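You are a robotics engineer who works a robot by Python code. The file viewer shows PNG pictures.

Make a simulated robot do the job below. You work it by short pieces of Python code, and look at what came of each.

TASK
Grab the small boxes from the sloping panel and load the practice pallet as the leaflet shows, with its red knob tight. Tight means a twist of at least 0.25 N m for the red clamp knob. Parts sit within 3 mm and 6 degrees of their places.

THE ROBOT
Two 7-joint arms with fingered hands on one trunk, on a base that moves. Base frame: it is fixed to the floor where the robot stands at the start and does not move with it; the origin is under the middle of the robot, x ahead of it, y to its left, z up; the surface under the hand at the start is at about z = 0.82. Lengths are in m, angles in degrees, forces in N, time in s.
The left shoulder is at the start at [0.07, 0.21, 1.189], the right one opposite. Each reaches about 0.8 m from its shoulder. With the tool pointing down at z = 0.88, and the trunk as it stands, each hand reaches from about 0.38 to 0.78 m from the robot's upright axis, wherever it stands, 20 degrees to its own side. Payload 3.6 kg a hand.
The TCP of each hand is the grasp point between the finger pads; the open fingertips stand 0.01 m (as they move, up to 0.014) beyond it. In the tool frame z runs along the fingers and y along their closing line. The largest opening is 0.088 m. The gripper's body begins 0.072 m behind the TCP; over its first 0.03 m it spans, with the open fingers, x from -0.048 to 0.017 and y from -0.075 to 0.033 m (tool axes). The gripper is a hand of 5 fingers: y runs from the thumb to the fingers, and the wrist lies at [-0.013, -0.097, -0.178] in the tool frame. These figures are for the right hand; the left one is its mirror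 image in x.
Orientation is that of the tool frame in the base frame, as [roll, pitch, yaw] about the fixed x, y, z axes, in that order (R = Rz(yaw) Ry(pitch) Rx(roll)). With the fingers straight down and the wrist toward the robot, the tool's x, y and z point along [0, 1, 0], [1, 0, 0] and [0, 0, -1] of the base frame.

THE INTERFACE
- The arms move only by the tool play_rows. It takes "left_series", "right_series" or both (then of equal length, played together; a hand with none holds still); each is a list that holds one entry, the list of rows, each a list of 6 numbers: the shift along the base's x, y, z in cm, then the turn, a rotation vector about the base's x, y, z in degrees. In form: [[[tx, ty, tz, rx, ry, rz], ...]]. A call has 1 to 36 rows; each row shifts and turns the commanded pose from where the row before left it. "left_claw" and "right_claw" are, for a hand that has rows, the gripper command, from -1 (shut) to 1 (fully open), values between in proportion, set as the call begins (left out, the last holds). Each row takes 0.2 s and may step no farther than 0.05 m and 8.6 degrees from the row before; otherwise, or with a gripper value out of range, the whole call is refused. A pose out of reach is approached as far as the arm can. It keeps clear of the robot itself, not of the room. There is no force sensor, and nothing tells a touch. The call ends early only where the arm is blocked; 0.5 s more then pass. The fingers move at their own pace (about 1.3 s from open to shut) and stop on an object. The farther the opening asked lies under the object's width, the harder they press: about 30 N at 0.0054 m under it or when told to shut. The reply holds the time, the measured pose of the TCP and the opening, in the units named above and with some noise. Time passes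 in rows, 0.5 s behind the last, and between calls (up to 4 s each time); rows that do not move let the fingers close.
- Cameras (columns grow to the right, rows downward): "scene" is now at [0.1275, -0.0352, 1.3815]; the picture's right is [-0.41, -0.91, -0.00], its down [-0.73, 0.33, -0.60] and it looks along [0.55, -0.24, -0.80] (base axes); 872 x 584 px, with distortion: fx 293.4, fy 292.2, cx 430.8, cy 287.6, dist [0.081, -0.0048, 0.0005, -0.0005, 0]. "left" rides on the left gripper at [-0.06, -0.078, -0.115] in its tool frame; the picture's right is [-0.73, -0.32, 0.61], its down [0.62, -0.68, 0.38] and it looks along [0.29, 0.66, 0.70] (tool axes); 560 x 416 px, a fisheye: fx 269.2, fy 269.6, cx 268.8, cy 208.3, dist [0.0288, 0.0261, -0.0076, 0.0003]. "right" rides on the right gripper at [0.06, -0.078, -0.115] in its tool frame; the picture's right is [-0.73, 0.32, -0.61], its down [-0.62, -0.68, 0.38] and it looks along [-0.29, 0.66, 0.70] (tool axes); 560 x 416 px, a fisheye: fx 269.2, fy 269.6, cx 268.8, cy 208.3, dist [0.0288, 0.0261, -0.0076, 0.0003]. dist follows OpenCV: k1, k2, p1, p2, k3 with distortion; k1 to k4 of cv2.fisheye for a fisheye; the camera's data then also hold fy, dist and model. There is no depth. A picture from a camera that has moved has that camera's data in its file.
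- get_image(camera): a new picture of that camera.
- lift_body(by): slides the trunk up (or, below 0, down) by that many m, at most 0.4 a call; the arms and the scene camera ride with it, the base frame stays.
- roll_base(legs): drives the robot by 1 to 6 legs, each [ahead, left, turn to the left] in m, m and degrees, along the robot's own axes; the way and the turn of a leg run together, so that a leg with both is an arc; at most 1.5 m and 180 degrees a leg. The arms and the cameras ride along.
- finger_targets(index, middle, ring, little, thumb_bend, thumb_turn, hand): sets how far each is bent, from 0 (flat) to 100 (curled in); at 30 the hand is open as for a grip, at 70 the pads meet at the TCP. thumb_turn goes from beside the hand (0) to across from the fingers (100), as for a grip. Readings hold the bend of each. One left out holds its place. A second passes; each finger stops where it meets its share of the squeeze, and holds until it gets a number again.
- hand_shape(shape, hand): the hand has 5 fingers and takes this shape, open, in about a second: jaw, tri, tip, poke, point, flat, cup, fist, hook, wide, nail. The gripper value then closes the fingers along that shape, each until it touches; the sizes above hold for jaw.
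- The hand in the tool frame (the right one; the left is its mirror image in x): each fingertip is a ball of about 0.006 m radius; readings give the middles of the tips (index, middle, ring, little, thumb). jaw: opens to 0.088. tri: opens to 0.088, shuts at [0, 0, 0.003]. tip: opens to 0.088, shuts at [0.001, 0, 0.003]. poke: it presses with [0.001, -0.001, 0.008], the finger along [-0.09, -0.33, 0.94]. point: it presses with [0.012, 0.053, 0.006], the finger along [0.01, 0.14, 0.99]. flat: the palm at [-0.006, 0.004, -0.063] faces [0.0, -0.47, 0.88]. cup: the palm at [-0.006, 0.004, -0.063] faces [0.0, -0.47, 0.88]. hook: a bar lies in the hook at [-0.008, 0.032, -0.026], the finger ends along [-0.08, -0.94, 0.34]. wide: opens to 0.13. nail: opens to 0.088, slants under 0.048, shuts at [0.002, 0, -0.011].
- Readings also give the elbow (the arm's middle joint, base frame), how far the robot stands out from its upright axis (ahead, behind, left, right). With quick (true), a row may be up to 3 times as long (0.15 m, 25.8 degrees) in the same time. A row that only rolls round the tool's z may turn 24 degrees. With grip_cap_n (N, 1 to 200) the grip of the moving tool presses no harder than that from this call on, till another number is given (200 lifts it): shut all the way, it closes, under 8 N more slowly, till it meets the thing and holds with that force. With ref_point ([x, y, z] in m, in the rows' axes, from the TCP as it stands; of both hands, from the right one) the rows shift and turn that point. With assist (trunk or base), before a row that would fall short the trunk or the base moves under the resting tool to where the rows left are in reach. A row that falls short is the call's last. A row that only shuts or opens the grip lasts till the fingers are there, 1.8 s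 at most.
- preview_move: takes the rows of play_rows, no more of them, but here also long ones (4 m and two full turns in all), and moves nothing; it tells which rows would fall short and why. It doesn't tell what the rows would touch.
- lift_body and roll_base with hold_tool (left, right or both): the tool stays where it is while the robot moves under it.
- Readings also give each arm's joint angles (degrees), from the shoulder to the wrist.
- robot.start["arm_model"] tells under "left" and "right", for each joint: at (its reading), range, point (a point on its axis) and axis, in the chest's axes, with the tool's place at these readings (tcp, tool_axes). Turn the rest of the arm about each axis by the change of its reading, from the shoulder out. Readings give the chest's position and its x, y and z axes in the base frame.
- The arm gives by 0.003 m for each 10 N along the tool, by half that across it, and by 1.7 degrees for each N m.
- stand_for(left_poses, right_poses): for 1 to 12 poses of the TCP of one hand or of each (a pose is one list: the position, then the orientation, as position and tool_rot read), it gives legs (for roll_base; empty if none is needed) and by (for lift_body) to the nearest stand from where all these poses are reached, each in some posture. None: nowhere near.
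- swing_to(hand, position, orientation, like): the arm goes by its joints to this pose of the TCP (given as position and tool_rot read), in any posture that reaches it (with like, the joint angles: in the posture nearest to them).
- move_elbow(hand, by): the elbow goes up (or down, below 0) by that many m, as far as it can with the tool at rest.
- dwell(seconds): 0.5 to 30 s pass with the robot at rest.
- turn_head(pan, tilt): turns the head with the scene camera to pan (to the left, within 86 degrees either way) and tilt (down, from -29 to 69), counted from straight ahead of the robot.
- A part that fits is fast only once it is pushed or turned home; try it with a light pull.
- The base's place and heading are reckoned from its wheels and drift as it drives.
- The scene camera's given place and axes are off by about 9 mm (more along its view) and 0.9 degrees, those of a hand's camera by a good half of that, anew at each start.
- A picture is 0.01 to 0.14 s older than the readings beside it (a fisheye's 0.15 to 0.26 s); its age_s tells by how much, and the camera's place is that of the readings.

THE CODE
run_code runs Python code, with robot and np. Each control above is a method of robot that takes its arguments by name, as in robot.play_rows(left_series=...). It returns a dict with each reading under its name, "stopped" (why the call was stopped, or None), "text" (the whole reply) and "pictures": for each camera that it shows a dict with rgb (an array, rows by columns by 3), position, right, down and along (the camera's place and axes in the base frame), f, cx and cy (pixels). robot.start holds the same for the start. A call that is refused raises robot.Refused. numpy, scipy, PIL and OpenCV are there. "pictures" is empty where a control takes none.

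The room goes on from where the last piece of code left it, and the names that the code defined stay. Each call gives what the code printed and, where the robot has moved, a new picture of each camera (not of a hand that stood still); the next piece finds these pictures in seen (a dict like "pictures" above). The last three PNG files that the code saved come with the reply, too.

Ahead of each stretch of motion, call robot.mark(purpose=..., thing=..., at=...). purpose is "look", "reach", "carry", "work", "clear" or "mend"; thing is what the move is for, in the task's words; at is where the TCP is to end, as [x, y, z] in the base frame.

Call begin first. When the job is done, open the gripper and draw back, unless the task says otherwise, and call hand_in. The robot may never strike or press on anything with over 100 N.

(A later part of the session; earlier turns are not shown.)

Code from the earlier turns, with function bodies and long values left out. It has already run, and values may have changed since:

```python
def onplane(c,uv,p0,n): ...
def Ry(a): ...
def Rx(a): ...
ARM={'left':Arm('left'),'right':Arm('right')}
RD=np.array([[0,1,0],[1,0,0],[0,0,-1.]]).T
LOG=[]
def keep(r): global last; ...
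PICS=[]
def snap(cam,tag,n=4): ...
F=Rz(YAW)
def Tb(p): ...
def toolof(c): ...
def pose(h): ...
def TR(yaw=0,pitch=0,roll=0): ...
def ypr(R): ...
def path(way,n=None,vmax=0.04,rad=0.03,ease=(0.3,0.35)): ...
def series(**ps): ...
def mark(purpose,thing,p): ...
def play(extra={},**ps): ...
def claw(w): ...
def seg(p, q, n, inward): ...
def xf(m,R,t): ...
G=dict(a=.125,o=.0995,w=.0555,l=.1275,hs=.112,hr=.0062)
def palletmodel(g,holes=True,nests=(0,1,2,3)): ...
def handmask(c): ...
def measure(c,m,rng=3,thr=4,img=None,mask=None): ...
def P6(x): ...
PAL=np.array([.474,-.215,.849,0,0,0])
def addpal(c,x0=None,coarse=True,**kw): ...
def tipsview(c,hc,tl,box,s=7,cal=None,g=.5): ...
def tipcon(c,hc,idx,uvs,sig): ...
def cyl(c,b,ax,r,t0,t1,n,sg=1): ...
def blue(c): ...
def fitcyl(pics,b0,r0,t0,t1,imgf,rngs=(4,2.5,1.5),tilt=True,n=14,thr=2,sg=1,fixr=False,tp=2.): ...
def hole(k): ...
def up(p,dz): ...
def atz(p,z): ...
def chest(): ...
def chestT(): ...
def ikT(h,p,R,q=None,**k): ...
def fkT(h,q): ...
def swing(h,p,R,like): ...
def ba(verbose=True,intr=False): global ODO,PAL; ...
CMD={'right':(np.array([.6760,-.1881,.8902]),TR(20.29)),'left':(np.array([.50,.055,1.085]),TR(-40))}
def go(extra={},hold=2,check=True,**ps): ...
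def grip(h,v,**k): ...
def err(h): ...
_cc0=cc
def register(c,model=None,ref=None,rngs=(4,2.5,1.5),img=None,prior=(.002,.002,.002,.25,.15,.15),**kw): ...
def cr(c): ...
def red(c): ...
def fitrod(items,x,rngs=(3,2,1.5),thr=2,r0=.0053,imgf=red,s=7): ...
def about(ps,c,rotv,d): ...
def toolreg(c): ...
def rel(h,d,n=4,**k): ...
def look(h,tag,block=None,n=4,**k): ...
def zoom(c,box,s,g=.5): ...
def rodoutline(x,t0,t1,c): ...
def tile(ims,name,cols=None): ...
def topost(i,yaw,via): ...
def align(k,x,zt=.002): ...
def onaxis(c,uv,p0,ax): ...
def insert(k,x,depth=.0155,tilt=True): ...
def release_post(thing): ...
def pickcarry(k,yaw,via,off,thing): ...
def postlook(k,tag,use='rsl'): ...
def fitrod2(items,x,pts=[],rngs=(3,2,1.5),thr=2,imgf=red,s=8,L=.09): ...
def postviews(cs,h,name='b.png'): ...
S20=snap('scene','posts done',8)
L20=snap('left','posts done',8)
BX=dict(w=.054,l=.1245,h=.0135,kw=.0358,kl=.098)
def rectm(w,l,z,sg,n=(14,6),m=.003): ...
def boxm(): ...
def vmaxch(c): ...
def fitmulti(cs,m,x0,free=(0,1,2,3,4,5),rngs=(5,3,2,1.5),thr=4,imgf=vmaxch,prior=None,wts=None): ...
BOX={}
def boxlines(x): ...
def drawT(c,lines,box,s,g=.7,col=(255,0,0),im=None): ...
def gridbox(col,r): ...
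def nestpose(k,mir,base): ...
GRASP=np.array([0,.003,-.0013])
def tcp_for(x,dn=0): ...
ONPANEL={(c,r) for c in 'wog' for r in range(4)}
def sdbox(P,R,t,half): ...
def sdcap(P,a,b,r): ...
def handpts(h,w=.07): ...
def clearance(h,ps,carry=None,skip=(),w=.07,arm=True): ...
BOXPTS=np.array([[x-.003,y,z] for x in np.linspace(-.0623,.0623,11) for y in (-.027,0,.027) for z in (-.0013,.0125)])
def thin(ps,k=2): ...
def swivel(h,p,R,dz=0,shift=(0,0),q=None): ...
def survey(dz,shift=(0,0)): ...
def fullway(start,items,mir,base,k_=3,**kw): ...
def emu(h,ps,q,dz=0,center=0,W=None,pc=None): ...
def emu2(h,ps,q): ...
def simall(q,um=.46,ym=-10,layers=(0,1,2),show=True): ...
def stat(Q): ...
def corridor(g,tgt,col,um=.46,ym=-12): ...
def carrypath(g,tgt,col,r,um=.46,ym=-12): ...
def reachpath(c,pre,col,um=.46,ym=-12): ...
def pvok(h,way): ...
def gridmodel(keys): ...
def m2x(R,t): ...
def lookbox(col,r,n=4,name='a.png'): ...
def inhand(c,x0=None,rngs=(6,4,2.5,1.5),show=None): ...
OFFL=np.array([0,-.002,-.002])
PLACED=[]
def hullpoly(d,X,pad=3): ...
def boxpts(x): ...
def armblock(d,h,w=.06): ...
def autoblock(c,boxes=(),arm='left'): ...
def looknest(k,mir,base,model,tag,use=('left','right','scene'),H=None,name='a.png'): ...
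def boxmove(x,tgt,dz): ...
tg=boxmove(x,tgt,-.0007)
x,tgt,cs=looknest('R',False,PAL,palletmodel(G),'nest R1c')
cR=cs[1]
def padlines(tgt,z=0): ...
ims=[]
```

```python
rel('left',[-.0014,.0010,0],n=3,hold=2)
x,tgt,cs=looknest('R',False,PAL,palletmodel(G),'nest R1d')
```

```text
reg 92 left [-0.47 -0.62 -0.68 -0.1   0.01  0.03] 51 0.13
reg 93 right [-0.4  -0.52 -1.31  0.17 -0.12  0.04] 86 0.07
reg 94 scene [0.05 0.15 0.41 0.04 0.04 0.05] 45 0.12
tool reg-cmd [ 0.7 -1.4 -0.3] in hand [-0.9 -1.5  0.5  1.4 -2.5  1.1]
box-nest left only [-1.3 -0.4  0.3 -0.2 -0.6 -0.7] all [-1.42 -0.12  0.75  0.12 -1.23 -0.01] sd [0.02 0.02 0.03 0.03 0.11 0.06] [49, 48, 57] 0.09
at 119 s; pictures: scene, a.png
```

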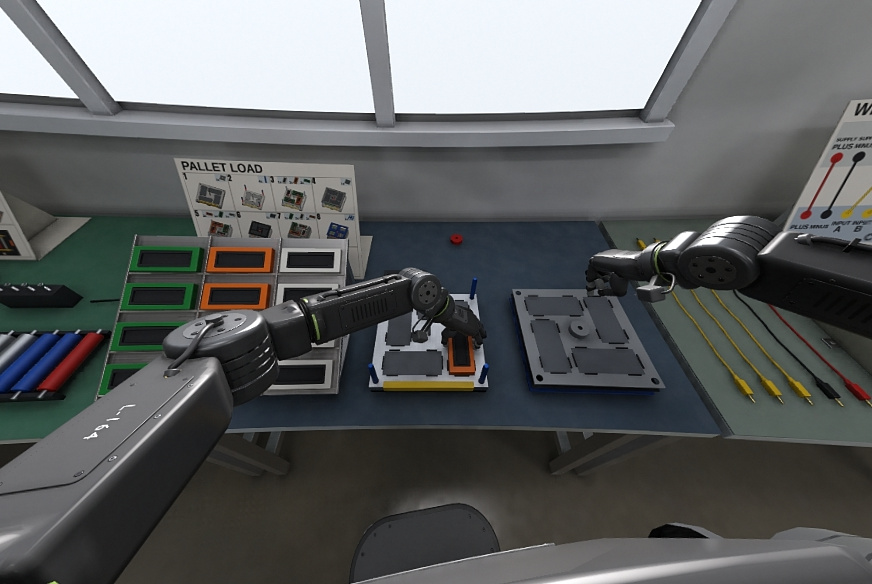

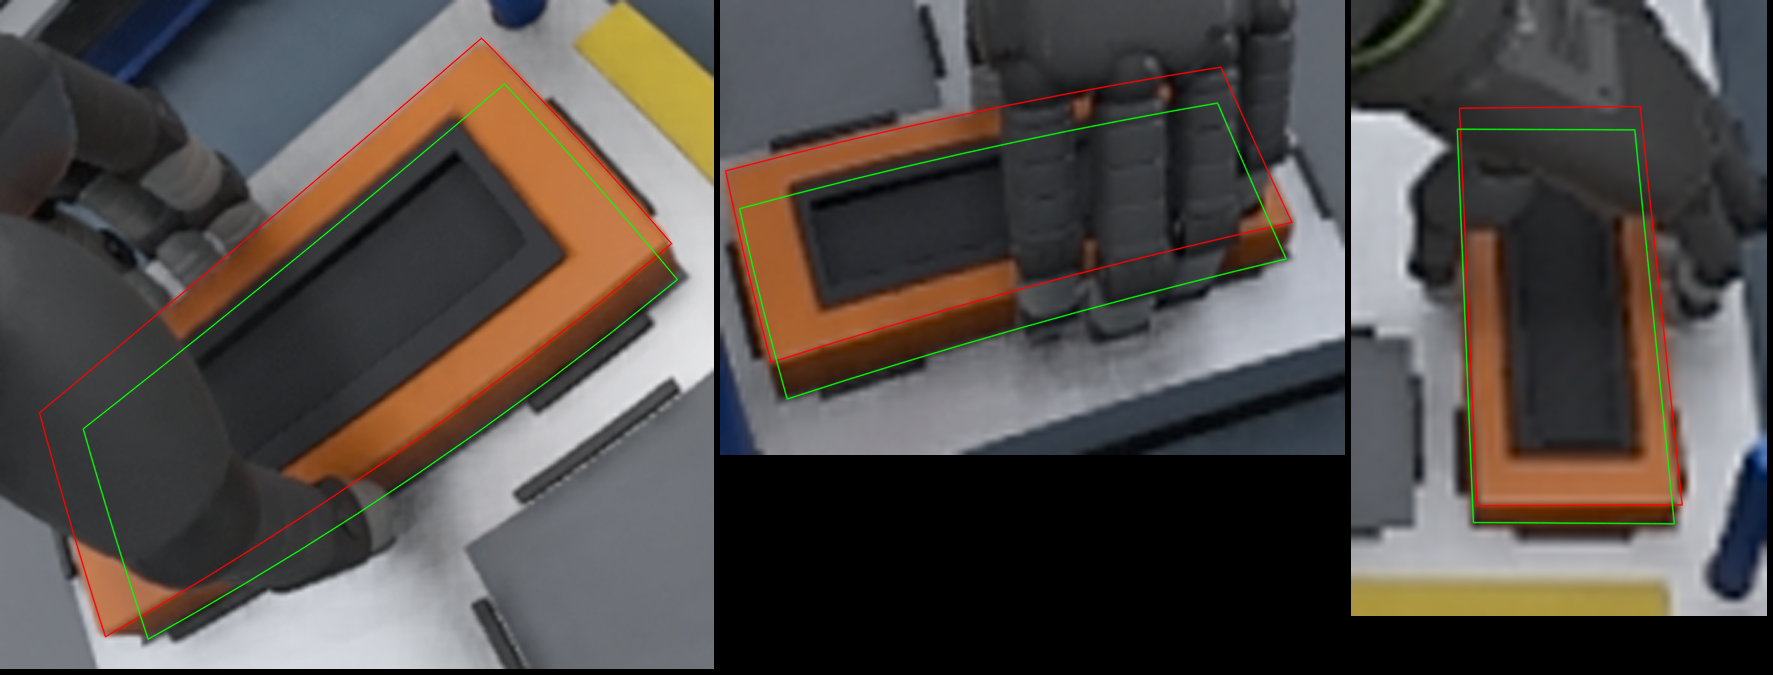

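```python
def edgeoffs(cpic,d,R,t,col):
    out=[]
    for nm,w,l,sg in (('black',BX['kw'],BX['kl'],1),('outer',BX['w'],BX['l'],0)):
        if not sg and col=='w': continue
        for side,m in (('far',seg([w/2,-l/2+.003,0],[w/2,l/2-.003,0],30,[1,0,0])),('near',seg([-w/2,-l/2+.003,0],[-w/2,l/2-.003,0],30,[-1,0,0])),('-end',seg([-w/2+.003,-l/2,0],[w/2-.003,-l/2,0],12,[0,-1,0])),('+end',seg([-w/2+.003,l/2,0],[w/2-.003,l/2,0],12,[0,1,0]))):
            a=cpic['rgb'].astype(np.float32); img=vmaxch(cpic) if sg else -(a.max(2)-a.min(2))
            M=measure(d,xf(m,R,t),2.5,3,img,mask=handmask(cpic)); X=(m[0]@R.T+t)[M['ok']]
            if len(X)<3: continue
            P=onplane(d,M['m'][M['ok']],t,R[:,2]); e=(P-X)@(R@m[2][0]); out.append(f'{nm}-{side} {np.median(e)*1e3:.2f}')
    return out
for i in (80,81):
    cpic=PICS[i]; m=gridmodel([(c,r) for c in 'wog' for r in range(3)]); x0=gridbox('o',0)
    xg,Ms,mad,sd=fitmulti([cpic],m,x0,rngs=(7,5,3,2,1.5),prior=[.003,.003,.003,.3,.3,.3]); R1_,t1=P6(xg); R0_,t0=P6(x0); Q=R1_@R0_.T
    for key in (('w',0),('w',1),('o',0),('o',1),('g',0)):
        Rb,tb=P6(gridbox(*key)); print(i,key,edgeoffs(cpic,_cc0(cpic),Q@Rb,Q@(tb-t0)+t1,key[0]))
for key in (('o',1),('o',2),('g',1),('w',1)): print('scene',key,edgeoffs(S20,cr(S20),*P6(BOX[key]),key[0]))
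for key in (('w',0),('w',1),('w',2)): print('L20',key,edgeoffs(L20,cr(L20),*P6(BOX[key]),key[0])); print('R55',key,edgeoffs(PICS[55],cr(PICS[55]),*P6(BOX[key]),key[0]))
print('held',edgeoffs(dict(cs[0],block=[]),cr(cs[0]),*P6(x),'o'))
```

```text
80 ('w', 0) ['black-far -0.07', 'black-near -0.02', 'black--end 0.13', 'black-+end 0.15']
80 ('w', 1) ['black-far -0.19', 'black-near 0.01', 'black--end 0.19', 'black-+end 0.20']
80 ('o', 0) ['black-far 0.11', 'black-near 0.05', 'black--end 0.29', 'outer-far -0.34', 'outer-near 0.23', 'outer--end 0.29']
80 ('o', 1) ['black-far -0.08', 'black-near -0.08', 'black--end 0.08', 'outer-far -0.17', 'outer-near 0.31', 'outer--end 0.19']
80 ('g', 0) ['black-far 0.33', 'black-near 0.17', 'black--end 0.09', 'black-+end -0.04', 'outer-far -0.43', 'outer-near 0.08', 'outer--end -0.06', 'outer-+end -2.59']
81 ('w', 0) ['black-far -0.11', 'black-near -0.02', 'black--end 0.34', 'black-+end 0.15']
81 ('w', 1) ['black-far -0.14', 'black-near -0.06', 'black--end 0.36', 'black-+end 0.19']
81 ('o', 0) ['black-far 0.10', 'black-near -0.04', 'black--end 0.22', 'outer-far -0.22', 'outer-near 0.30', 'outer--end 0.29', 'outer-+end -0.02']
81 ('o', 1) ['black-far 0.08', 'black-near -0.24', 'black--end 0.14', 'outer-far 0.00', 'outer-near -0.00', 'outer--end 0.17']
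81 ('g', 0) ['black-far 0.75', 'black-near 0.01', 'black--end -0.01', 'black-+end -0.11', 'outer-near -0.16', 'outer--end -0.38', 'outer-+end -2.90']
scene ('o', 1) ['black-far 0.58', 'black-near 0.71', 'black--end 0.50', 'black-+end 0.55', 'outer-far -0.03', 'outer-near 0.49', 'outer--end 0.79', 'outer-+end 0.55']
scene ('o', 2) ['black-far 0.32', 'black-near 0.53', 'black--end 0.18', 'black-+end 0.47', 'outer-far -0.36', 'outer-near 0.76', 'outer--end 0.52', 'outer-+end 0.49']
scene ('g', 1) ['black-far -0.08', 'black-near -0.03', 'black--end 0.06', 'black-+end 0.04', 'outer-far -0.30', 'outer-near 0.29', 'outer--end 0.10', 'outer-+end -0.40']
scene ('w', 1) ['black-far -0.24', 'black-near 0.13', 'black--end 0.42', 'black-+end 0.53']
L20 ('w', 0) ['black-far 0.17', 'black-near 0.11', 'black--end 0.39', 'black-+end 0.53']
R55 ('w', 0) ['black-far -0.04', 'black-near -0.06', 'black--end 0.05', 'black-+end 0.70']
L20 ('w', 1) ['black-far 0.07', 'black-near -0.06', 'black--end 0.41', 'black-+end 0.34']
R55 ('w', 1) ['black-far 0.19', 'black-near -0.14', 'black--end -0.07', 'black-+end 0.62']
L20 ('w', 2) ['black-far -0.01', 'black-near -0.12', 'black--end 0.13', 'black-+end 0.32']
R55 ('w', 2) ['black-far 0.56', 'black-near -0.28', 'black--end -0.02', 'black-+end 0.59']
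held ['black-far -0.16', 'black-near -0.12', 'black--end -0.14', 'outer-far -0.45', 'outer-near 0.12', 'outer--end 0.24', 'outer-+end 1.05']
at 119 s; pictures: none, as the robot has not moved
```

```python
BX.update(kl=.0990,kw=.0364,l=.1255)
def corridor(g,tgt,col,um=.48,ym=-5):
    n=-g[1][:,2]; p1=g[0]+n*.03; yt=ypr(tgt[1])[0]; um=max(um,min(p1[0]-.015,.53))
    z=max(.985,g[0][2]+.04,.8866+(um+.03-.3677)*.534+.045)
    way=[(p1,g[1],.015)]
    if col!='w':
        u=.5*(p1[0]+um); way.append((np.array([u,p1[1]-(.1 if col=='g' else .05),max(.975,p1[2]+.03)]),TR(ym*.2,-17),.06))
        way.append((np.array([um,.03,z+.008]),TR(ym,-7),.06))
        if um>.5 or yt<-45: way.append((np.array([.6*um+.4*tgt[0][0],-.10,z-.005]),TR(yt*.45,-2),.05))
    else: way.append((np.array([.5*(p1[0]+um),-.02,max(.975,p1[2]+.02)]),TR(min(ym*.5,yt*.1),-14),.05))
    return way+[(atz(tgt[0],.975),tgt[1],.03)]
def plan_trip(k,col,r,mir,base,variants=((.48,-5),(.50,-5),(.46,-12),(.48,-20),(.48,5),(.52,-5),(.44,-5),(.42,-20)),start=None):
    """ways to the box and on to its nest that the arm can follow from where it is"""
    c=CMD['left'] if start is None else start; g=tcp_for(gridbox(col,r)); g=(g[0]-OFFP,g[1]); pre=(g[0]-g[1][:,2]*.03,g[1]); tg=tcp_for(nestpose(k,mir,base),.006); tg=(tg[0]-OFFL,tg[1])
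    for v in variants:
        p1=reachpath(c,pre,col,*v); p2=carrypath(g,tg,col,r,*v); ok,t=pvok('left',thin(p1)+thin(p2))
        Q=emu2('left',thin(p1)+thin(p2),last['left_joint angles']); print(v,ok,'' if ok else t[30:130],stat(Q),Q[-1].round())
        if ok: return v,p1
    return None,None
OFFP=np.array([0,-.001,-.002]); OFFL=np.array([.0008,-.0005,-.0006])
v,p1=plan_trip('F','g',0,False,PAL)
if v:
    clearance('left',p1[2:],w=.066)
    PLACED.append(tgt); mark('clear','orange box',atz(CMD['left'][0],.97))
    go(dict(left_claw=claw(.066)),left=[CMD['left']]*2,hold=0)
    mark('reach','green box',tcp_for(gridbox('g',0))[0]); go(left=p1); err('left')
    c,y,gc=lookbox('g',0)
    s=snap('scene','after R1'); autoblock(s,PLACED,arm='left'); register(s); s['block']=s['block0']; rr=snap('right','after R1'); autoblock(rr,PLACED); register(rr); rr['block']=rr['block0']
    xx,Ms,mad,sd=fitmulti([s,rr],rectm(BX['kw'],BX['kl'],0,1,n=(30,12)),tgt,rngs=(3,2,1.5)); print('placed',((xx-tgt)*[1e3,1e3,1e3,1,1,1]).round(2))
```

```text
(0.48, -5) True  q6max -8 q2max 90 margin -18(j7) travel 1460 [  75.   17. -118.  107.   26.  -71.  106.]
  clear mm: hand-stud 21@0, hand-boxes 24@25 n 27
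left at [0.372  0.3143 0.9301] [ -0.2 -25.3   0.1] meas-cmd mm [ 16.7 -25.8  16.2] deg [0.13 2.81 0.06] w 0.0647 q [36, 90, -79, 98, -88, -15, 173] t 127.0
grid [-0.4  2.1 -0.1 -0.1  0.1  0. ] 172 0.19 box-grid [ 0.2 -0.   0.1  0.  -0.  -0.3] 27 0.13
to go (tool axes) mm [ 26.8 -21.4  39.3] deg [-2.73 -0.44  0.09]
reg 96 scene [-0.22  0.24  0.51  0.03  0.04  0.11] 145 0.13
reg 97 right [ 0.32  0.44 -0.06  0.07 -0.06  0.14] 120 0.08
placed [-1.05 -0.1   0.96 -0.14 -0.51  0.33]
at 127 s; pictures: scene, left, a.png
```

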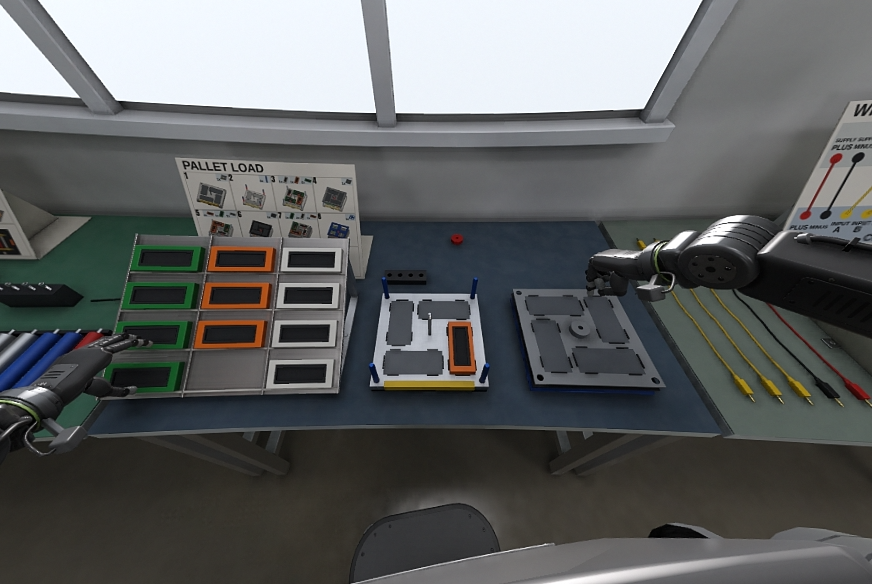

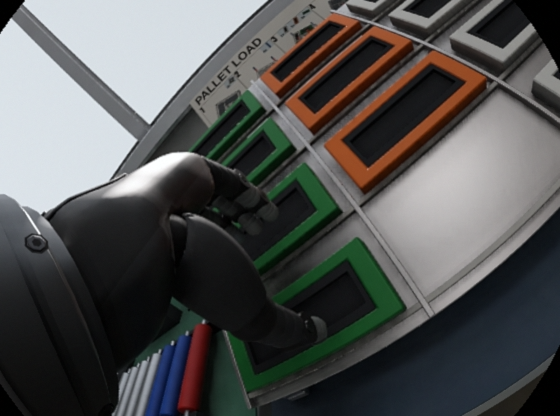

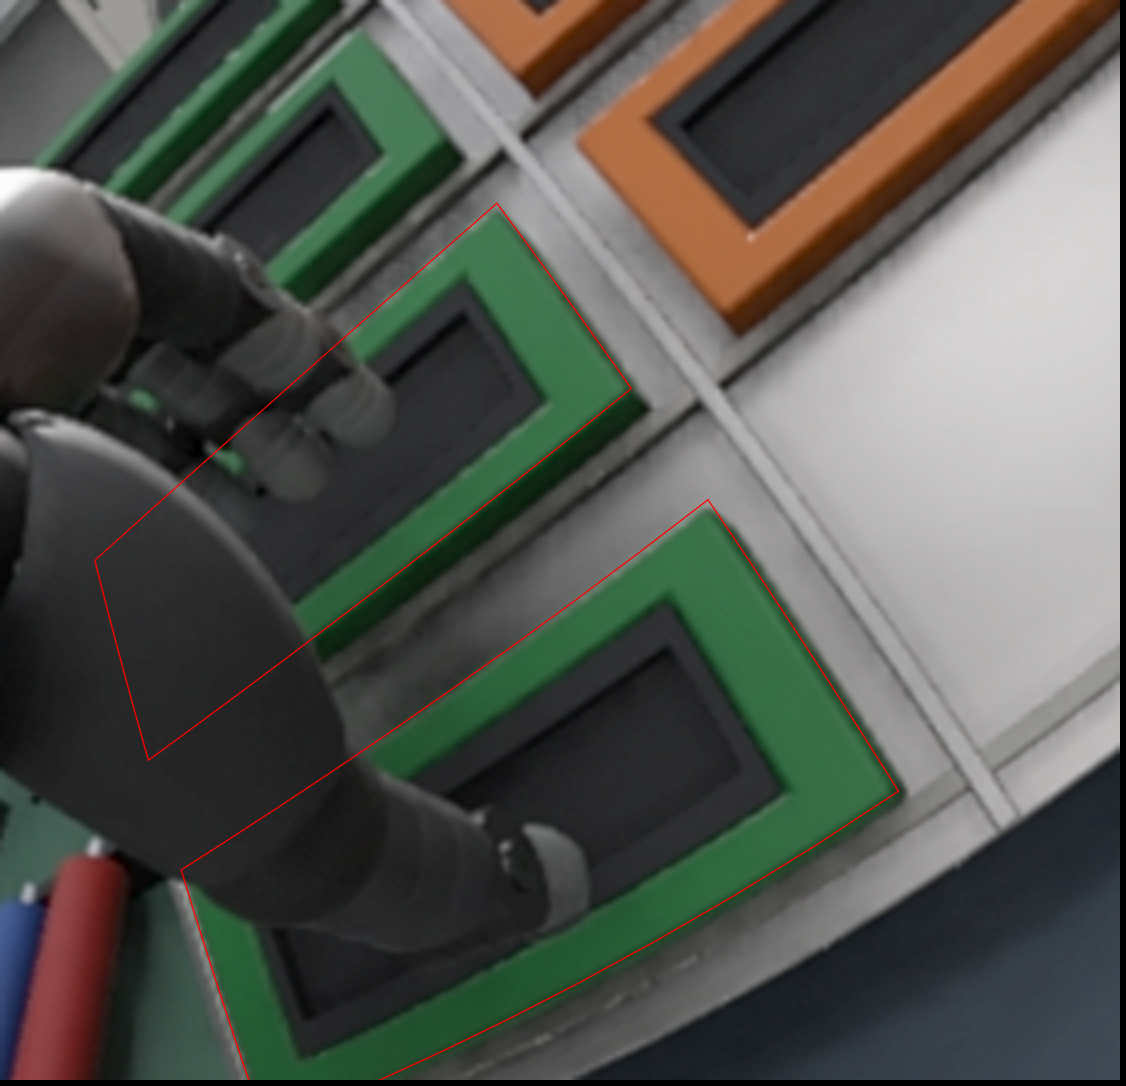

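```python
print(LOG[-1]['text'][:400]); HN=.0148
qn=np.array(last['left_joint angles'])
def tcp_for(x,dn=0,roll=0,gy=.003):
    R,t=P6(x); return (t+R@(np.array([0,gy,GRASP[2]+dn])),R@Rx(roll)@RD)
for roll in (0,6,8,10,12):
    for gy in (.003,-.006):
        pre=tcp_for(gridbox('g',0),.03,roll,gy); g=tcp_for(gridbox('g',0),0,roll,gy); tg=tcp_for(nestpose('F',False,PAL),0,roll,gy)
        Q=emu2('left',[pose('left'),pre,g],qn); Q2=emu2('left',thin(carrypath(g,tg,'g',0,.48,-5)),Q[-1]); print(roll,gy,Q[-1].round(),Q2[-1].round(),stat(Q2),'z axis',g[1][:,2].round(2))
```

```text
time: 127.0
left_position: [0.4488, 0.188, 0.9315]
left_tool_rot: [154.7, -0.2, 72.5]
left_width: 0.0647
left_shape: jaw
left_bend: [40.0, 40.0, 40.0, 41.0, 41.0, 99.0]
left_fingertips: [[-0.0053, 0.039, 0.0034], [0.0096, 0.0391, 0.004], [0.0233, 0.0391, 0.001], [0.0361, 0.04, -0.0116], [-0.0003, -0.0397, 0.0018]]
left_joint angles: [36.2, 90.4, -79.3, 98.0, -88.5, -15.2, 172.8]
left_elbow: [0.087
0 0.003 [  44.   83.  -94.   84. -104.  -25.  190.] [  74.   16. -117.  106.   25.  -71.  106.] q6max -9 q2max 89 margin -18(j7) travel 657 z axis [ 0.47 -0.   -0.88]
0 -0.006 [  40.   83.  -90.   86. -101.  -25.  186.] [  75.   14. -118.  105.   26.  -71.  107.] q6max -10 q2max 90 margin -14(j7) travel 660 z axis [ 0.47 -0.   -0.88]
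6 0.003 [ 33.  83. -82.  88. -86. -24. 167.] [  81.    9. -126.  104.   32.  -72.  111.] q6max -13 q2max 90 margin 1(j6) travel 671 z axis [ 0.47  0.1  -0.88]
6 -0.006 [ 33.  84. -82.  90. -83. -25. 163.] [  82.    7. -126.  103.   33.  -72.  112.] q6max -14 q2max 89 margin 1(j6) travel 662 z axis [ 0.47  0.1  -0.88]
8 0.003 [ 33.  83. -82.  89. -80. -25. 160.] [  83.    6. -128.  103.   34.  -72.  112.] q6max -14 q2max 90 margin 1(j6) travel 664 z axis [ 0.47  0.14 -0.87]
8 -0.006 [ 33.  84. -82.  91. -77. -25. 156.] [  83.    4. -128.  102.   35.  -72.  113.] q6max -16 q2max 89 margin 1(j6) travel 655 z axis [ 0.47  0.14 -0.87]
10 0.003 [ 33.  83. -82.  91. -74. -26. 153.] [  85.    3. -130.  102.   37.  -73.  113.] q6max -16 q2max 89 margin 0(j6) travel 658 z axis [ 0.46  0.17 -0.87]
10 -0.006 [ 33.  84. -82.  92. -71. -27. 149.] [  85.    2. -130.  101.   38.  -73.  113.] q6max -17 q2max 89 margin 1(j6) travel 650 z axis [ 0.46  0.17 -0.87]
12 0.003 [ 33.  83. -82.  92. -69. -27. 146.] [  86.    1. -132.  101.   39.  -73.  113.] q6max -17 q2max 89 margin 0(j6) travel 654 z axis [ 0.46  0.21 -0.86]
12 -0.006 [ 33.  83. -83.  94. -66. -28. 143.] [  86.   -1. -132.  100.   40.  -73.  114.] q6max -19 q2max 89 margin 0(j6) travel 646 z axis [ 0.46  0.21 -0.86]
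at 127 s; pictures: none, as the robot has not moved
```

```python
print(LOG[-1]['text'][-500:]); print([k for k in LOG[-1]])
r=robot.preview_move(left_series=[[[0.]*6]],right_series=[[[0.]*6]]); print(r['text']); print(r.keys())
for h in ('left','right'):
    for nm,(p,R) in (('cmd',CMD[h]),('meas',pose(h))): print(h,nm,((p+np.array(last[h+'_fingertips'])@R.T)@F.T)[[0,4]].round(4).tolist())
```

```text
066, -0.0526], [0.0054, -0.002, -0.0351]]
right_joint angles: [100.6, 90.6, -114.1, 118.6, 72.9, -42.2, 17.0]
right_elbow: [-0.0828, -0.7268, 1.2626]
left joints allow a turn about the tool's z of: [0.0, 0.0]
trunk travel left (down, up): [-0.805, 0.135]
robot x, y, heading: [-0.0921, -0.2026, -9.6]
stands out: [0.515, 0.267, 0.579, 0.58]
chest position: [-0.0867, -0.2011, 1.2693]
chest axes: [[0.9861, -0.1659, -0.0015], [0.1659, 0.9861, -0.0002], [0.0015, 0.0, 1.0]]
head pan, tilt: [-8.1, 50.1]
['stopped', 'text', 'time', 'left_position', 'left_tool_rot', 'left_width', 'left_shape', 'left_bend', 'left_fingertips', 'left_joint angles', 'left_elbow', 'left hand out of reach, approached as far as the arm can', 'right_position', 'right_tool_rot', 'right_width', 'right_shape', 'right_bend', 'right_fingertips', 'right_joint angles', 'right_elbow', "left joints allow a turn about the tool's z of", 'trunk travel left (down, up)', 'robot x, y, heading', 'stands out', 'chest position', 'chest axes', 'head pan, tilt']
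every row is in reach
left fingertips at the last pose, as now bent (base frame): [[0.483, 0.17, 0.944], [0.487, 0.184, 0.944], [0.49, 0.197, 0.946], [0.49, 0.211, 0.958], [0.416, 0.196, 0.911]]
right fingertips at the last pose, as now bent (base frame): [[0.294, -0.635, 1.017], [0.291, -0.644, 1.06], [0.29, -0.659, 1.066], [0.29, -0.67, 1.072], [0.291, -0.632, 1.055]]
dict_keys(['stopped', 'text', 'every row is in reach', 'left fingertips at the last pose, as now bent (base frame)', 'right fingertips at the last pose, as now bent (base frame)', 'pictures'])
left cmd [[0.4734, 0.2024, 0.9293], [0.408, 0.2284, 0.8936]]
left meas [[0.4823, 0.1725, 0.9437], [0.4153, 0.199, 0.9115]]
right cmd [[0.294, -0.6345, 1.0172], [0.2903, -0.6317, 1.0551]]
right meas [[0.2952, -0.6338, 1.0175], [0.2915, -0.6309, 1.0554]]
at 127 s; pictures: scene
```

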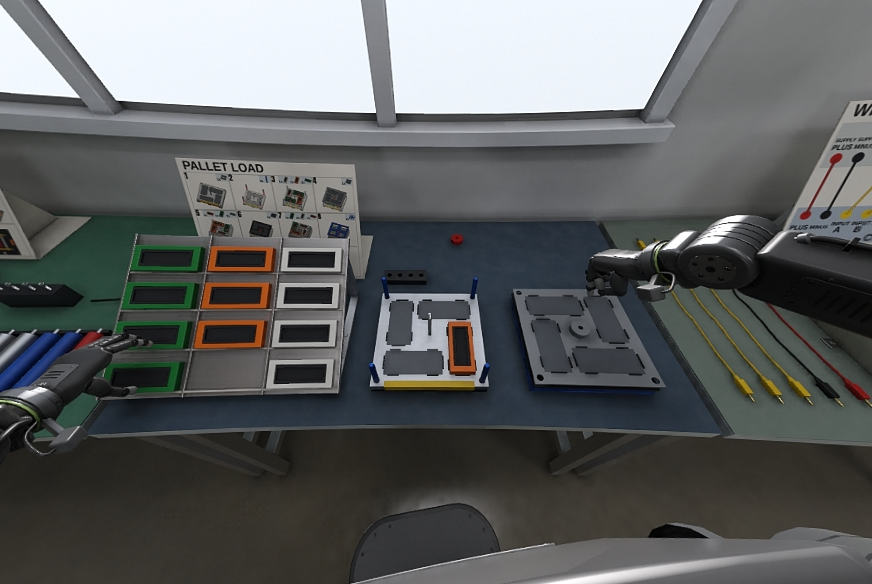

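```python
def recmd(h):
    r=robot.preview_move(**{h+'_series':[[[0.]*6]]}); T=np.array(r[h+' fingertips at the last pose, as now bent (base frame)'])@F; p,R=pose(h)
    CMD[h]=((T-np.array(last[h+'_fingertips'])@R.T).mean(0),R); print('cmd',h,CMD[h][0],'meas-cmd',((p-CMD[h][0])*1e3).round(1))
def go(extra={},hold=2,check=True,**ps):
    ps={h:p+[p[-1]]*hold for h,p in ps.items()}
    if check:
        r=robot.preview_move(**series(**ps))
        if 'fall short' in r['text']: raise Exception(r['text'][:500])
    r=play(extra,**ps)
    for h,p in ps.items(): CMD[h]=(np.array(p[-1][0]),p[-1][1])
    bad=[k for k in r if 'out of reach' in k]
    if r['stopped'] or bad:
        for h in ps: recmd(h)
        raise Exception('stopped: '+str(r['stopped'])+str([(k,r[k]) for k in bad]))
    return r
recmd('left'); BX['h']=.0147; GRASP=np.array([0,.003,-.002])
HELD=dict(roll=7,gy=0.)
def tcp_for(x,dn=0,roll=None,gy=None):
    roll=HELD['roll'] if roll is None else roll; gy=HELD['gy'] if gy is None else gy
    R,t=P6(x); return (t+R@(np.array([0,gy,GRASP[2]+dn])),R@Rx(roll)@RD)
def Hnom():
    Rb=(Rx(HELD['roll'])@RD).T; return Rb,-Rb@np.array([0,HELD['gy'],GRASP[2]])
p,R=toolof(c); p=Tb(p); R=F.T@R; off=p-CMD['left'][0]; g=tcp_for(y); pre=tcp_for(y,.022)
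mark('reach','green box',g[0])
go(dict(left_claw=claw(.065)),left=path([CMD['left'],(pre[0]-off,pre[1])],n=4)); err('left')
c,y,gc=lookbox('g',0)
```

```text
cmd left [0.3731 0.3117 0.9303] meas-cmd [-1.1  2.6 -0.2]
left at [0.3604 0.3356 0.9029] [ -0.  -27.9   6.7] meas-cmd mm [-0.1 -0.1 -1.7] deg [-0.01  0.13  0.28] w 0.0645 q [33, 88, -82, 94, -80, -25, 161] t 128.3
grid [-0.   2.8 -1.5  0.2  0.1  0.4] 140 0.18 box-grid [-0.   0.1  0.2  0.1 -0.  -0. ] 24 0.11
to go (tool axes) mm [ 1.  -1.4 20.4] deg [-0.13  0.69 -0.14]
at 128 s; pictures: scene, left, a.png
```

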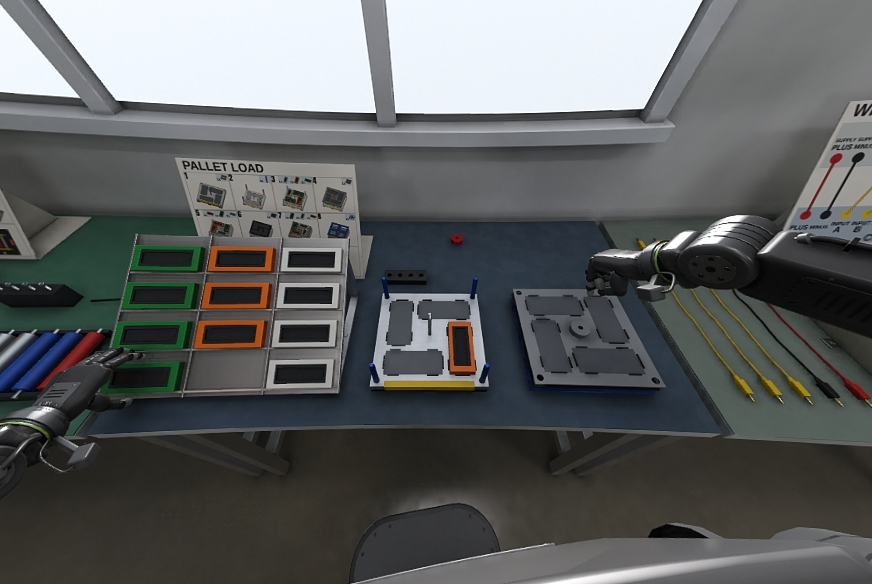

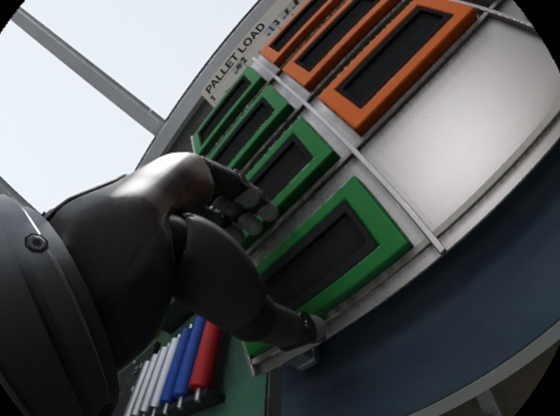

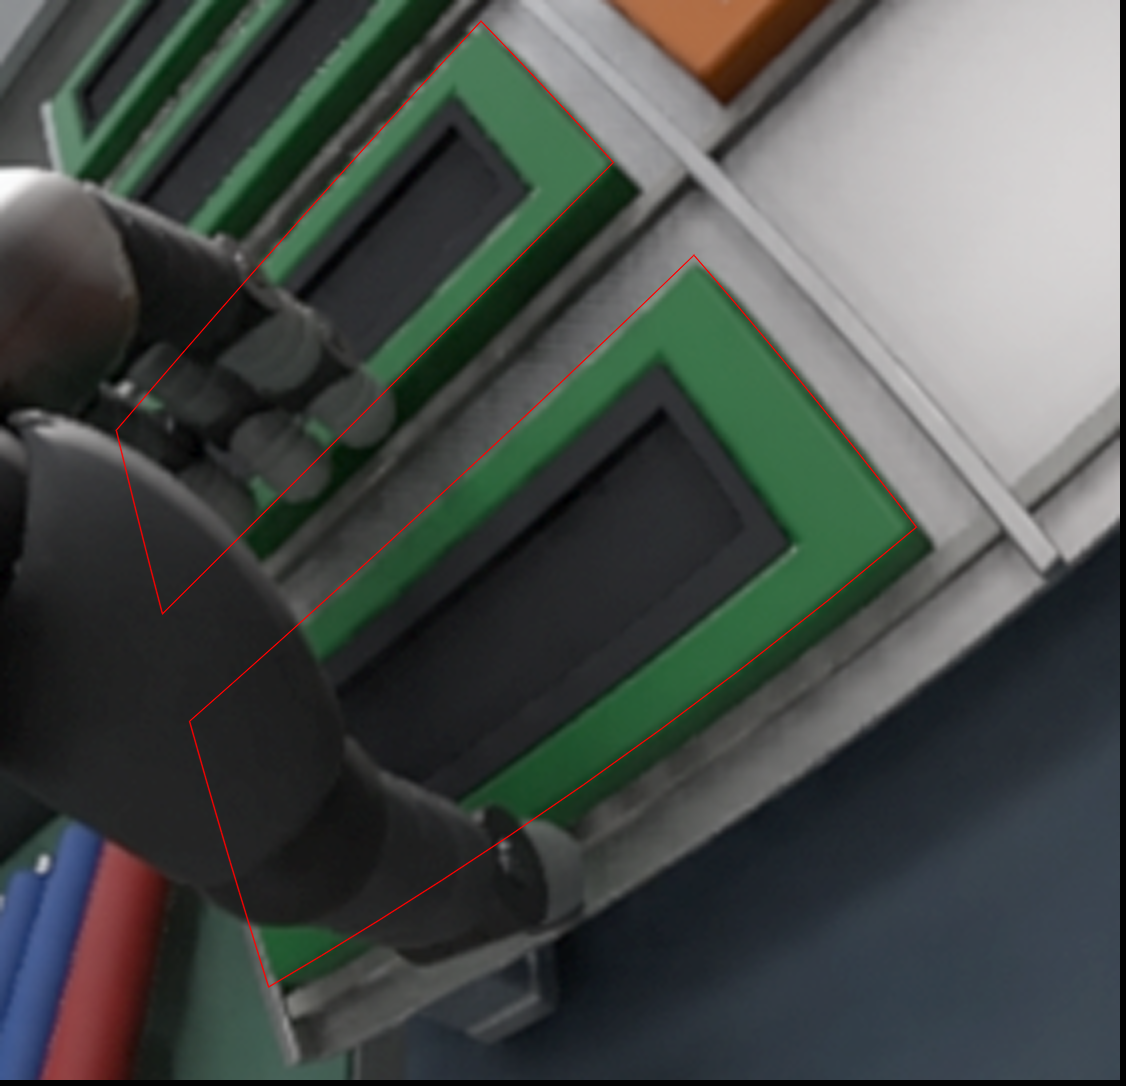

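```python
import inspect
print(gc[0],ypr(gc[1]),CMD['left'][0])
mark('reach','green box',gc[0])
go(dict(left_claw=claw(.064)),left=path([CMD['left'],gc],n=4),hold=1)
go(dict(left_claw=claw(.0495)),left=[CMD['left']],hold=3)
err('left')
ONPANEL.discard(('g',0))
c=snap('left','held g0',4); Hh=inhand(c,Hnom(),show='a.png')
tg=tcp_for(nestpose('F',False,PAL),.007); tg=(tg[0]-OFFL,tg[1])
for v in ((.48,-5),(.5,-5),(.46,-12),(.48,-20)):
    p2=carrypath(CMD['left'],tg,'g',0,*v); ok,t=pvok('left',p2); Q=emu2('left',p2,last['left_joint angles']); print(v,ok,len(p2),stat(Q),Q[-1].round())
    clearance('left',p2[3:],BOXPTS)
print(BOXPTS.shape,BOXPTS.min(0),BOXPTS.max(0))
```

```text
[0.3688 0.3391 0.8861] [ -0.1602 -28.1619   7.3713] [0.3606 0.3358 0.9045]
left at [0.3689 0.3382 0.8857] [  0.1 -28.4   7.5] meas-cmd mm [ 0.1 -0.9 -0.3] deg [ 0.08 -0.28  0.29] w 0.0518 q [32, 84, -82, 90, -81, -26, 161] t 131.5
in hand (box axes) mm/deg [-0.88  2.12 -0.26 -0.08 -0.61 -8.02] sd [0.42 0.12 0.66 0.13 0.49 0.23] 46 0.12
(0.48, -5) True 23 q6max -13 q2max 90 margin 1(j6) travel 677 [  84.    7. -127.  104.   34.  -72.  112.]
  clear mm: load-postFL 14@16, load-boxes 20@0, load-panel 22@0, hand-boxes 23@0, hand-stud 26@17 n 19
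(0.5, -5) True 23 q6max -13 q2max 89 margin 1(j6) travel 677 [  84.    7. -127.  104.   34.  -72.  112.]
  clear mm: load-postFL 14@16, load-boxes 18@0, load-panel 22@0, hand-boxes 22@0, hand-stud 26@17 n 19
(0.46, -12) True 22 q6max -12 q2max 90 margin -0(j6) travel 708 [  84.    7. -127.  104.   35.  -72.  112.]
  clear mm: load-postFL 14@15, load-boxes 20@0, load-panel 24@0, hand-boxes 24@0, hand-stud 26@17 n 18
(0.48, -20) True 23 q6max -11 q2max 90 margin 0(j6) travel 737 [  84.    7. -127.  104.   34.  -72.  112.]
  clear mm: load-postFL 14@16, load-boxes 20@0, load-panel 22@0, hand-boxes 23@0, hand-stud 26@17 n 19
(66, 3) [-0.0653 -0.027  -0.0013] [0.0593 0.027  0.0125]
at 131 s; pictures: scene, left, a.png
```

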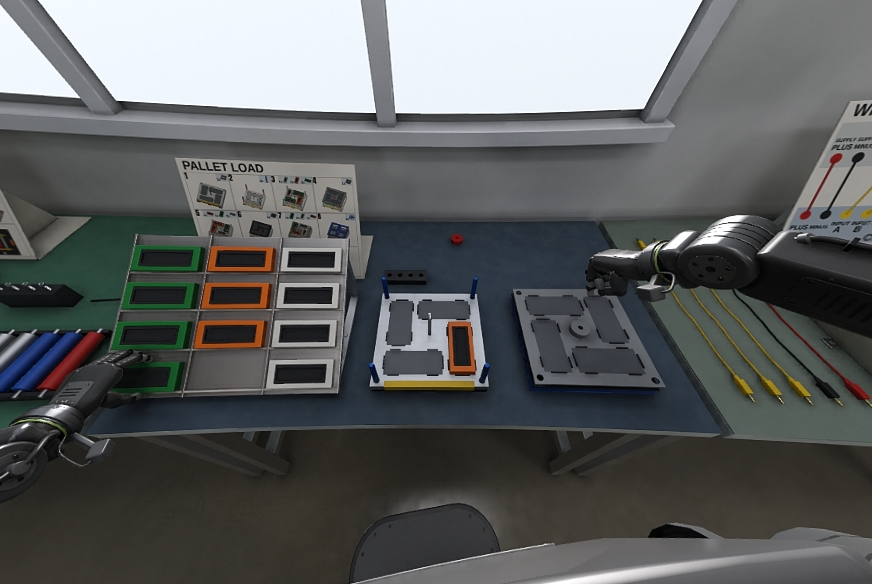

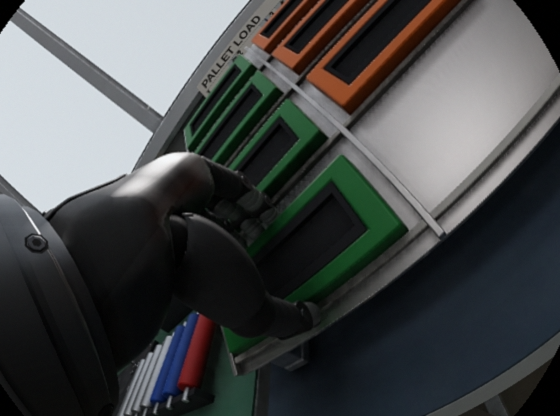

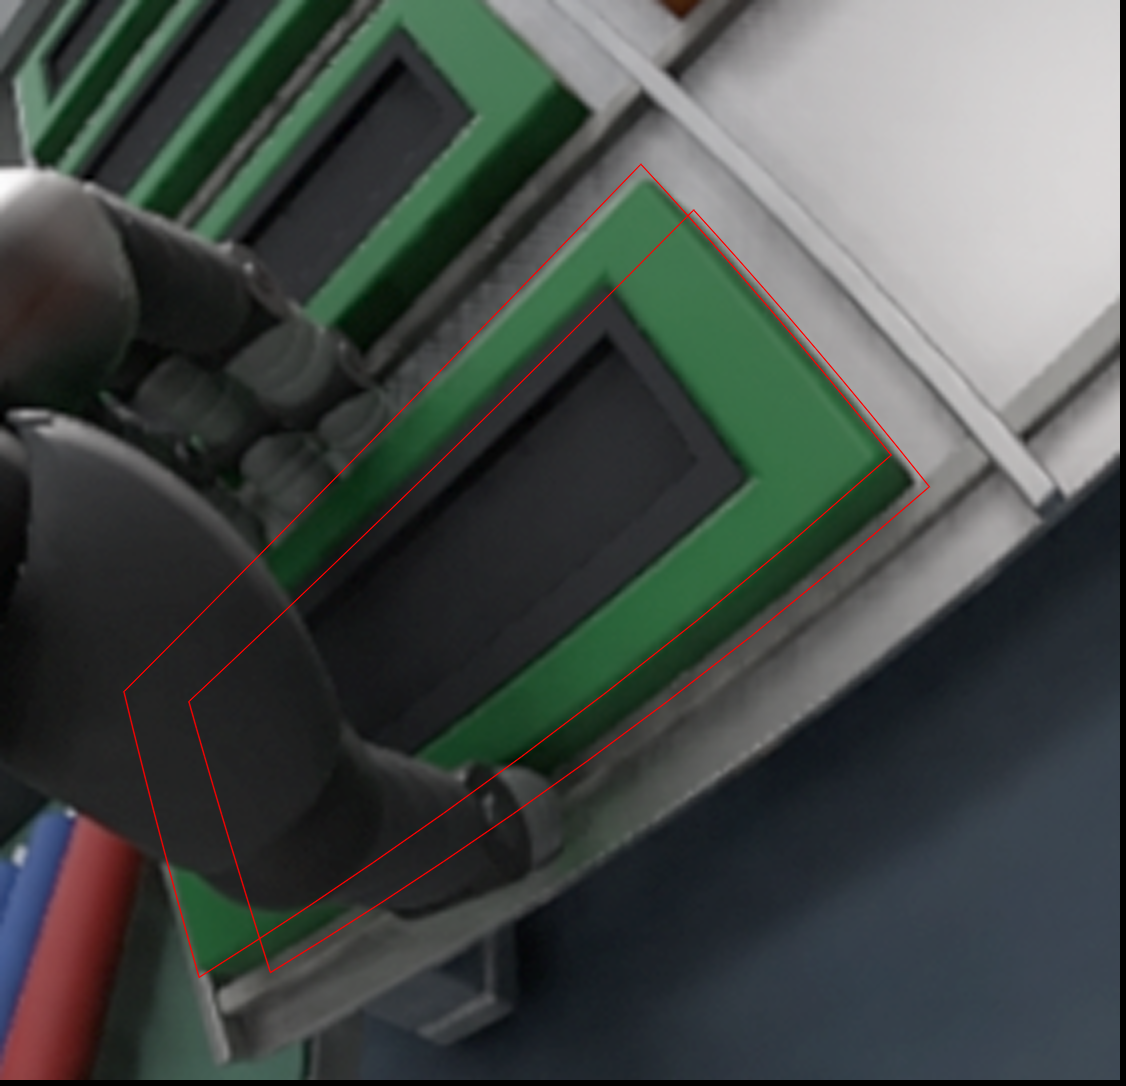

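```python
print(ARM['left'].rng)
p2=carrypath(CMD['left'],tg,'g',0,.48,-5); Q=emu2('left',p2,last['left_joint angles']); print(Q[::3].round()); print(tg[0],ypr(tg[1]))
r=robot.preview_move(**series(left=p2)); print(r['text'][:900])
```

```text
[[ -66.  170.]
 [ -23.  147.]
 [-147.  147.]
 [   2.  144.]
 [-164.  164.]
 [ -81.   81.]
 [-172.  172.]]
[[  32.   84.  -82.   90.  -81.  -26.  161.]
 [  34.   90.  -80.   99.  -71.  -21.  151.]
 [  39.   89.  -76.  105.  -28.  -13.  111.]
 [  48.   86.  -77.  110.   22.  -19.   63.]
 [  53.   80.  -76.  115.   33.  -31.   54.]
 [  57.   72.  -75.  117.   36.  -44.   53.]
 [  60.   63.  -74.  118.   37.  -55.   54.]
 [  62.   54.  -75.  119.   36.  -65.   58.]
 [  63.   45.  -78.  121.   31.  -77.   65.]
 [  79.   34.  -99.  121.   34.  -80.   84.]
 [  94.   17. -117.  118.   43.  -77.  104.]
 [  93.   10. -122.  113.   43.  -76.  109.]
 [  86.    7. -126.  107.   36.  -73.  112.]]
[ 0.4058 -0.1761  0.8708] [-0.1889  0.      7.    ]
every row is in reach
left fingertips at the last pose, as now bent (base frame): [[0.364, -0.304, 0.867], [0.369, -0.291, 0.868], [0.372, -0.278, 0.874], [0.372, -0.266, 0.885], [0.305, -0.28, 0.868]]
at 131 s; pictures: scene
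```

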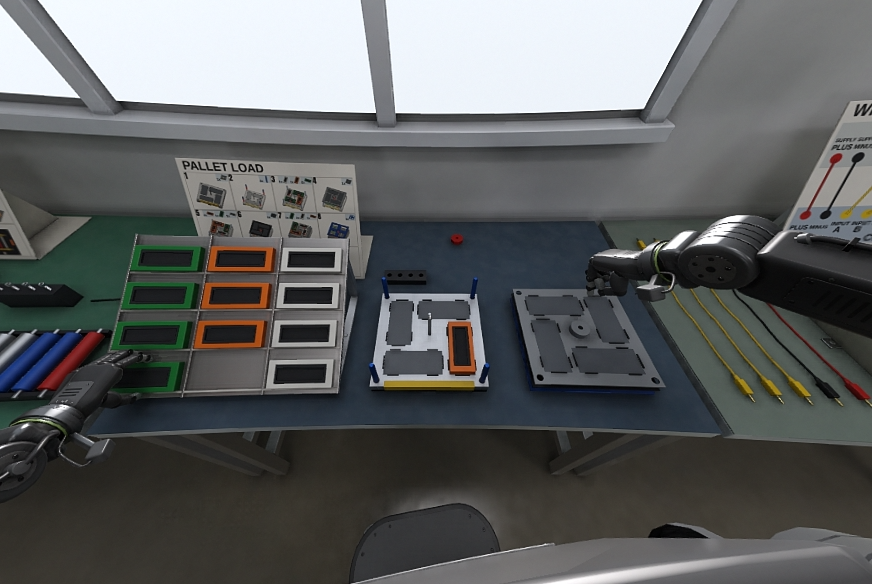

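```python
def corridor(g,tgt,col,um=.48,ym=-5,pl=0,roll=0,zl=.975):
    n=-g[1][:,2]; p1=g[0]+n*.03; yt=ypr(tgt[1])[0]; um=max(um,min(p1[0]-.015,.53))
    z=max(.985,g[0][2]+.04,.8866+(um+.03-.3677)*.534+.045)
    way=[(p1,g[1],.015)]
    if col!='w':
        u=.5*(p1[0]+um); way.append((np.array([u,p1[1]-(.1 if col=='g' else .05),max(.975,p1[2]+.03)]),TR(ym*.2,-17+pl*.5,roll),.06))
        way.append((np.array([um,.03,z+.008]),TR(ym,-7+pl,roll),.06))
        if um>.5 or yt<-45: way.append((np.array([.6*um+.4*tgt[0][0],-.10,z-.005]),Ry(pl)@TR(yt*.45,-2,roll),.05))
    else: way.append((np.array([.5*(p1[0]+um),-.02,max(.975,p1[2]+.02)]),TR(min(ym*.5,yt*.1),-14+pl*.5,roll),.05))
    return way+[(atz(tgt[0],zl),Ry(pl)@tgt[1],.03)]
def carrypath(g,tgt,col,r,*a): return path([g]+corridor(g,tgt,col,*a)+[tgt],vmax=.042,ease=(.25,.3))
def reachpath(c,pre,col,*a):
    g=(pre[0]+pre[1][:,2]*.03,pre[1]); w=corridor(g,c,col,*a)[::-1]
    return path([c]+w[:-1]+[pre],vmax=.042,ease=(.25,.35))
for v in ((.48,-5,-8,0),(.48,-5,-12,0),(.48,-5,-8,4),(.46,-5,-10,0,.965),(.46,0,-6,0,.965),(.46,5,-8,0,.965)):
    p2=carrypath(CMD['left'],tg,'g',0,*v); ok,t=pvok('left',p2); Q=emu2('left',p2,last['left_joint angles']); print(v,ok,len(p2),stat(Q),Q[-1].round())
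    clearance('left',p2[3:],BOXPTS)
S=swivel('left',*tg); S=S[np.argsort(S[:,0])]; print(S[S[:,7]>0].round(2))
```

```text
(0.48, -5, -8, 0) True 23 q6max -14 q2max 90 margin -4(j6) travel 687 [  89.    2. -133.  104.   38.  -68.  118.]
  clear mm: load-postFL 14@19, load-boxes 20@0, load-panel 22@0, hand-boxes 23@0, hand-stud 26@19 n 19
(0.48, -5, -12, 0) True 23 q6max -15 q2max 90 margin -8(j6) travel 702 [  92.   -1. -136.  104.   39.  -66.  122.]
  clear mm: load-postFL 14@19, load-boxes 20@0, load-panel 22@0, hand-boxes 23@0, hand-stud 26@19 n 19
(0.48, -5, -8, 4) True 23 q6max -17 q2max 90 margin -4(j6) travel 679 [  89.    2. -133.  104.   38.  -68.  119.]
  clear mm: load-postFL 14@19, load-boxes 19@1, load-panel 22@0, hand-boxes 23@0, hand-stud 26@19 n 19
(0.46, -5, -10, 0, 0.965) True 22 q6max -15 q2max 90 margin -7(j6) travel 693 [  90.    1. -134.  104.   38.  -67.  120.]
  clear mm: load-postFL 14@18, load-boxes 20@0, load-panel 24@0, hand-boxes 25@0, hand-stud 26@18 n 18
(0.46, 0, -6, 0, 0.965) True 22 q6max -15 q2max 90 margin -4(j6) travel 669 [  88.    4. -131.  104.   37.  -69.  117.]
  clear mm: load-postFL 14@18, load-boxes 20@0, load-panel 24@0, hand-boxes 24@0, hand-stud 26@18 n 18
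(0.46, 5, -8, 0, 0.965) True 22 q6max -16 q2max 90 margin -5(j6) travel 666 [  89.    2. -133.  104.   38.  -68.  119.]
  clear mm: load-postFL 14@18, load-boxes 20@0, load-panel 24@0, hand-boxes 25@0, hand-stud 26@18 n 18
[[  -5.28  -20.92  -25.56  104.48  -34.65  -72.1     8.08    2.08    0.03   -0.12    0.99]
 [  -3.01  -16.73  -28.7   104.48  -32.28  -74.82   12.37    6.18    0.04   -0.1     0.98]
 [  -0.57  -12.71  -31.93  104.48  -29.76  -77.34   16.68    3.66    0.05   -0.08    0.97]
 [   2.03   -8.86  -35.25  104.48  -27.1   -79.65   21.02    1.35    0.06   -0.06    0.97]
 [  69.47   14.56 -110.84  104.49   25.44  -80.96   97.04    0.04    0.28    0.09    1.15]
 [  73.44   12.92 -115.24  104.49   27.95  -78.98  101.02    2.02    0.29    0.08    1.17]
 [  77.31   10.96 -119.55  104.49   30.36  -76.81  105.01    4.19    0.3     0.07    1.19]
 [  81.05    8.68 -123.76  104.49   32.67  -74.43  109.01    6.57    0.31    0.06    1.21]
 [  84.65    6.1  -127.86  104.49   34.87  -71.87  113.02    9.13    0.31    0.05    1.22]
 [  88.1     3.23 -131.82  104.49   36.94  -69.12  117.04   11.88    0.32    0.04    1.24]
 [  91.37    0.1  -135.65  104.49   38.85  -66.2   121.09   11.35    0.32    0.02    1.26]
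 [  94.47   -3.28 -139.35  104.49   40.6   -63.13  125.18    7.65    0.32    0.      1.27]
 [  97.38   -6.89 -142.9   104.49   42.16  -59.92  129.32    4.1     0.32   -0.01    1.29]
 [ 100.11  -10.68 -146.32  104.49   43.49  -56.61  133.52    0.68    0.32   -0.03    1.3 ]]
at 131 s; pictures: scene
```

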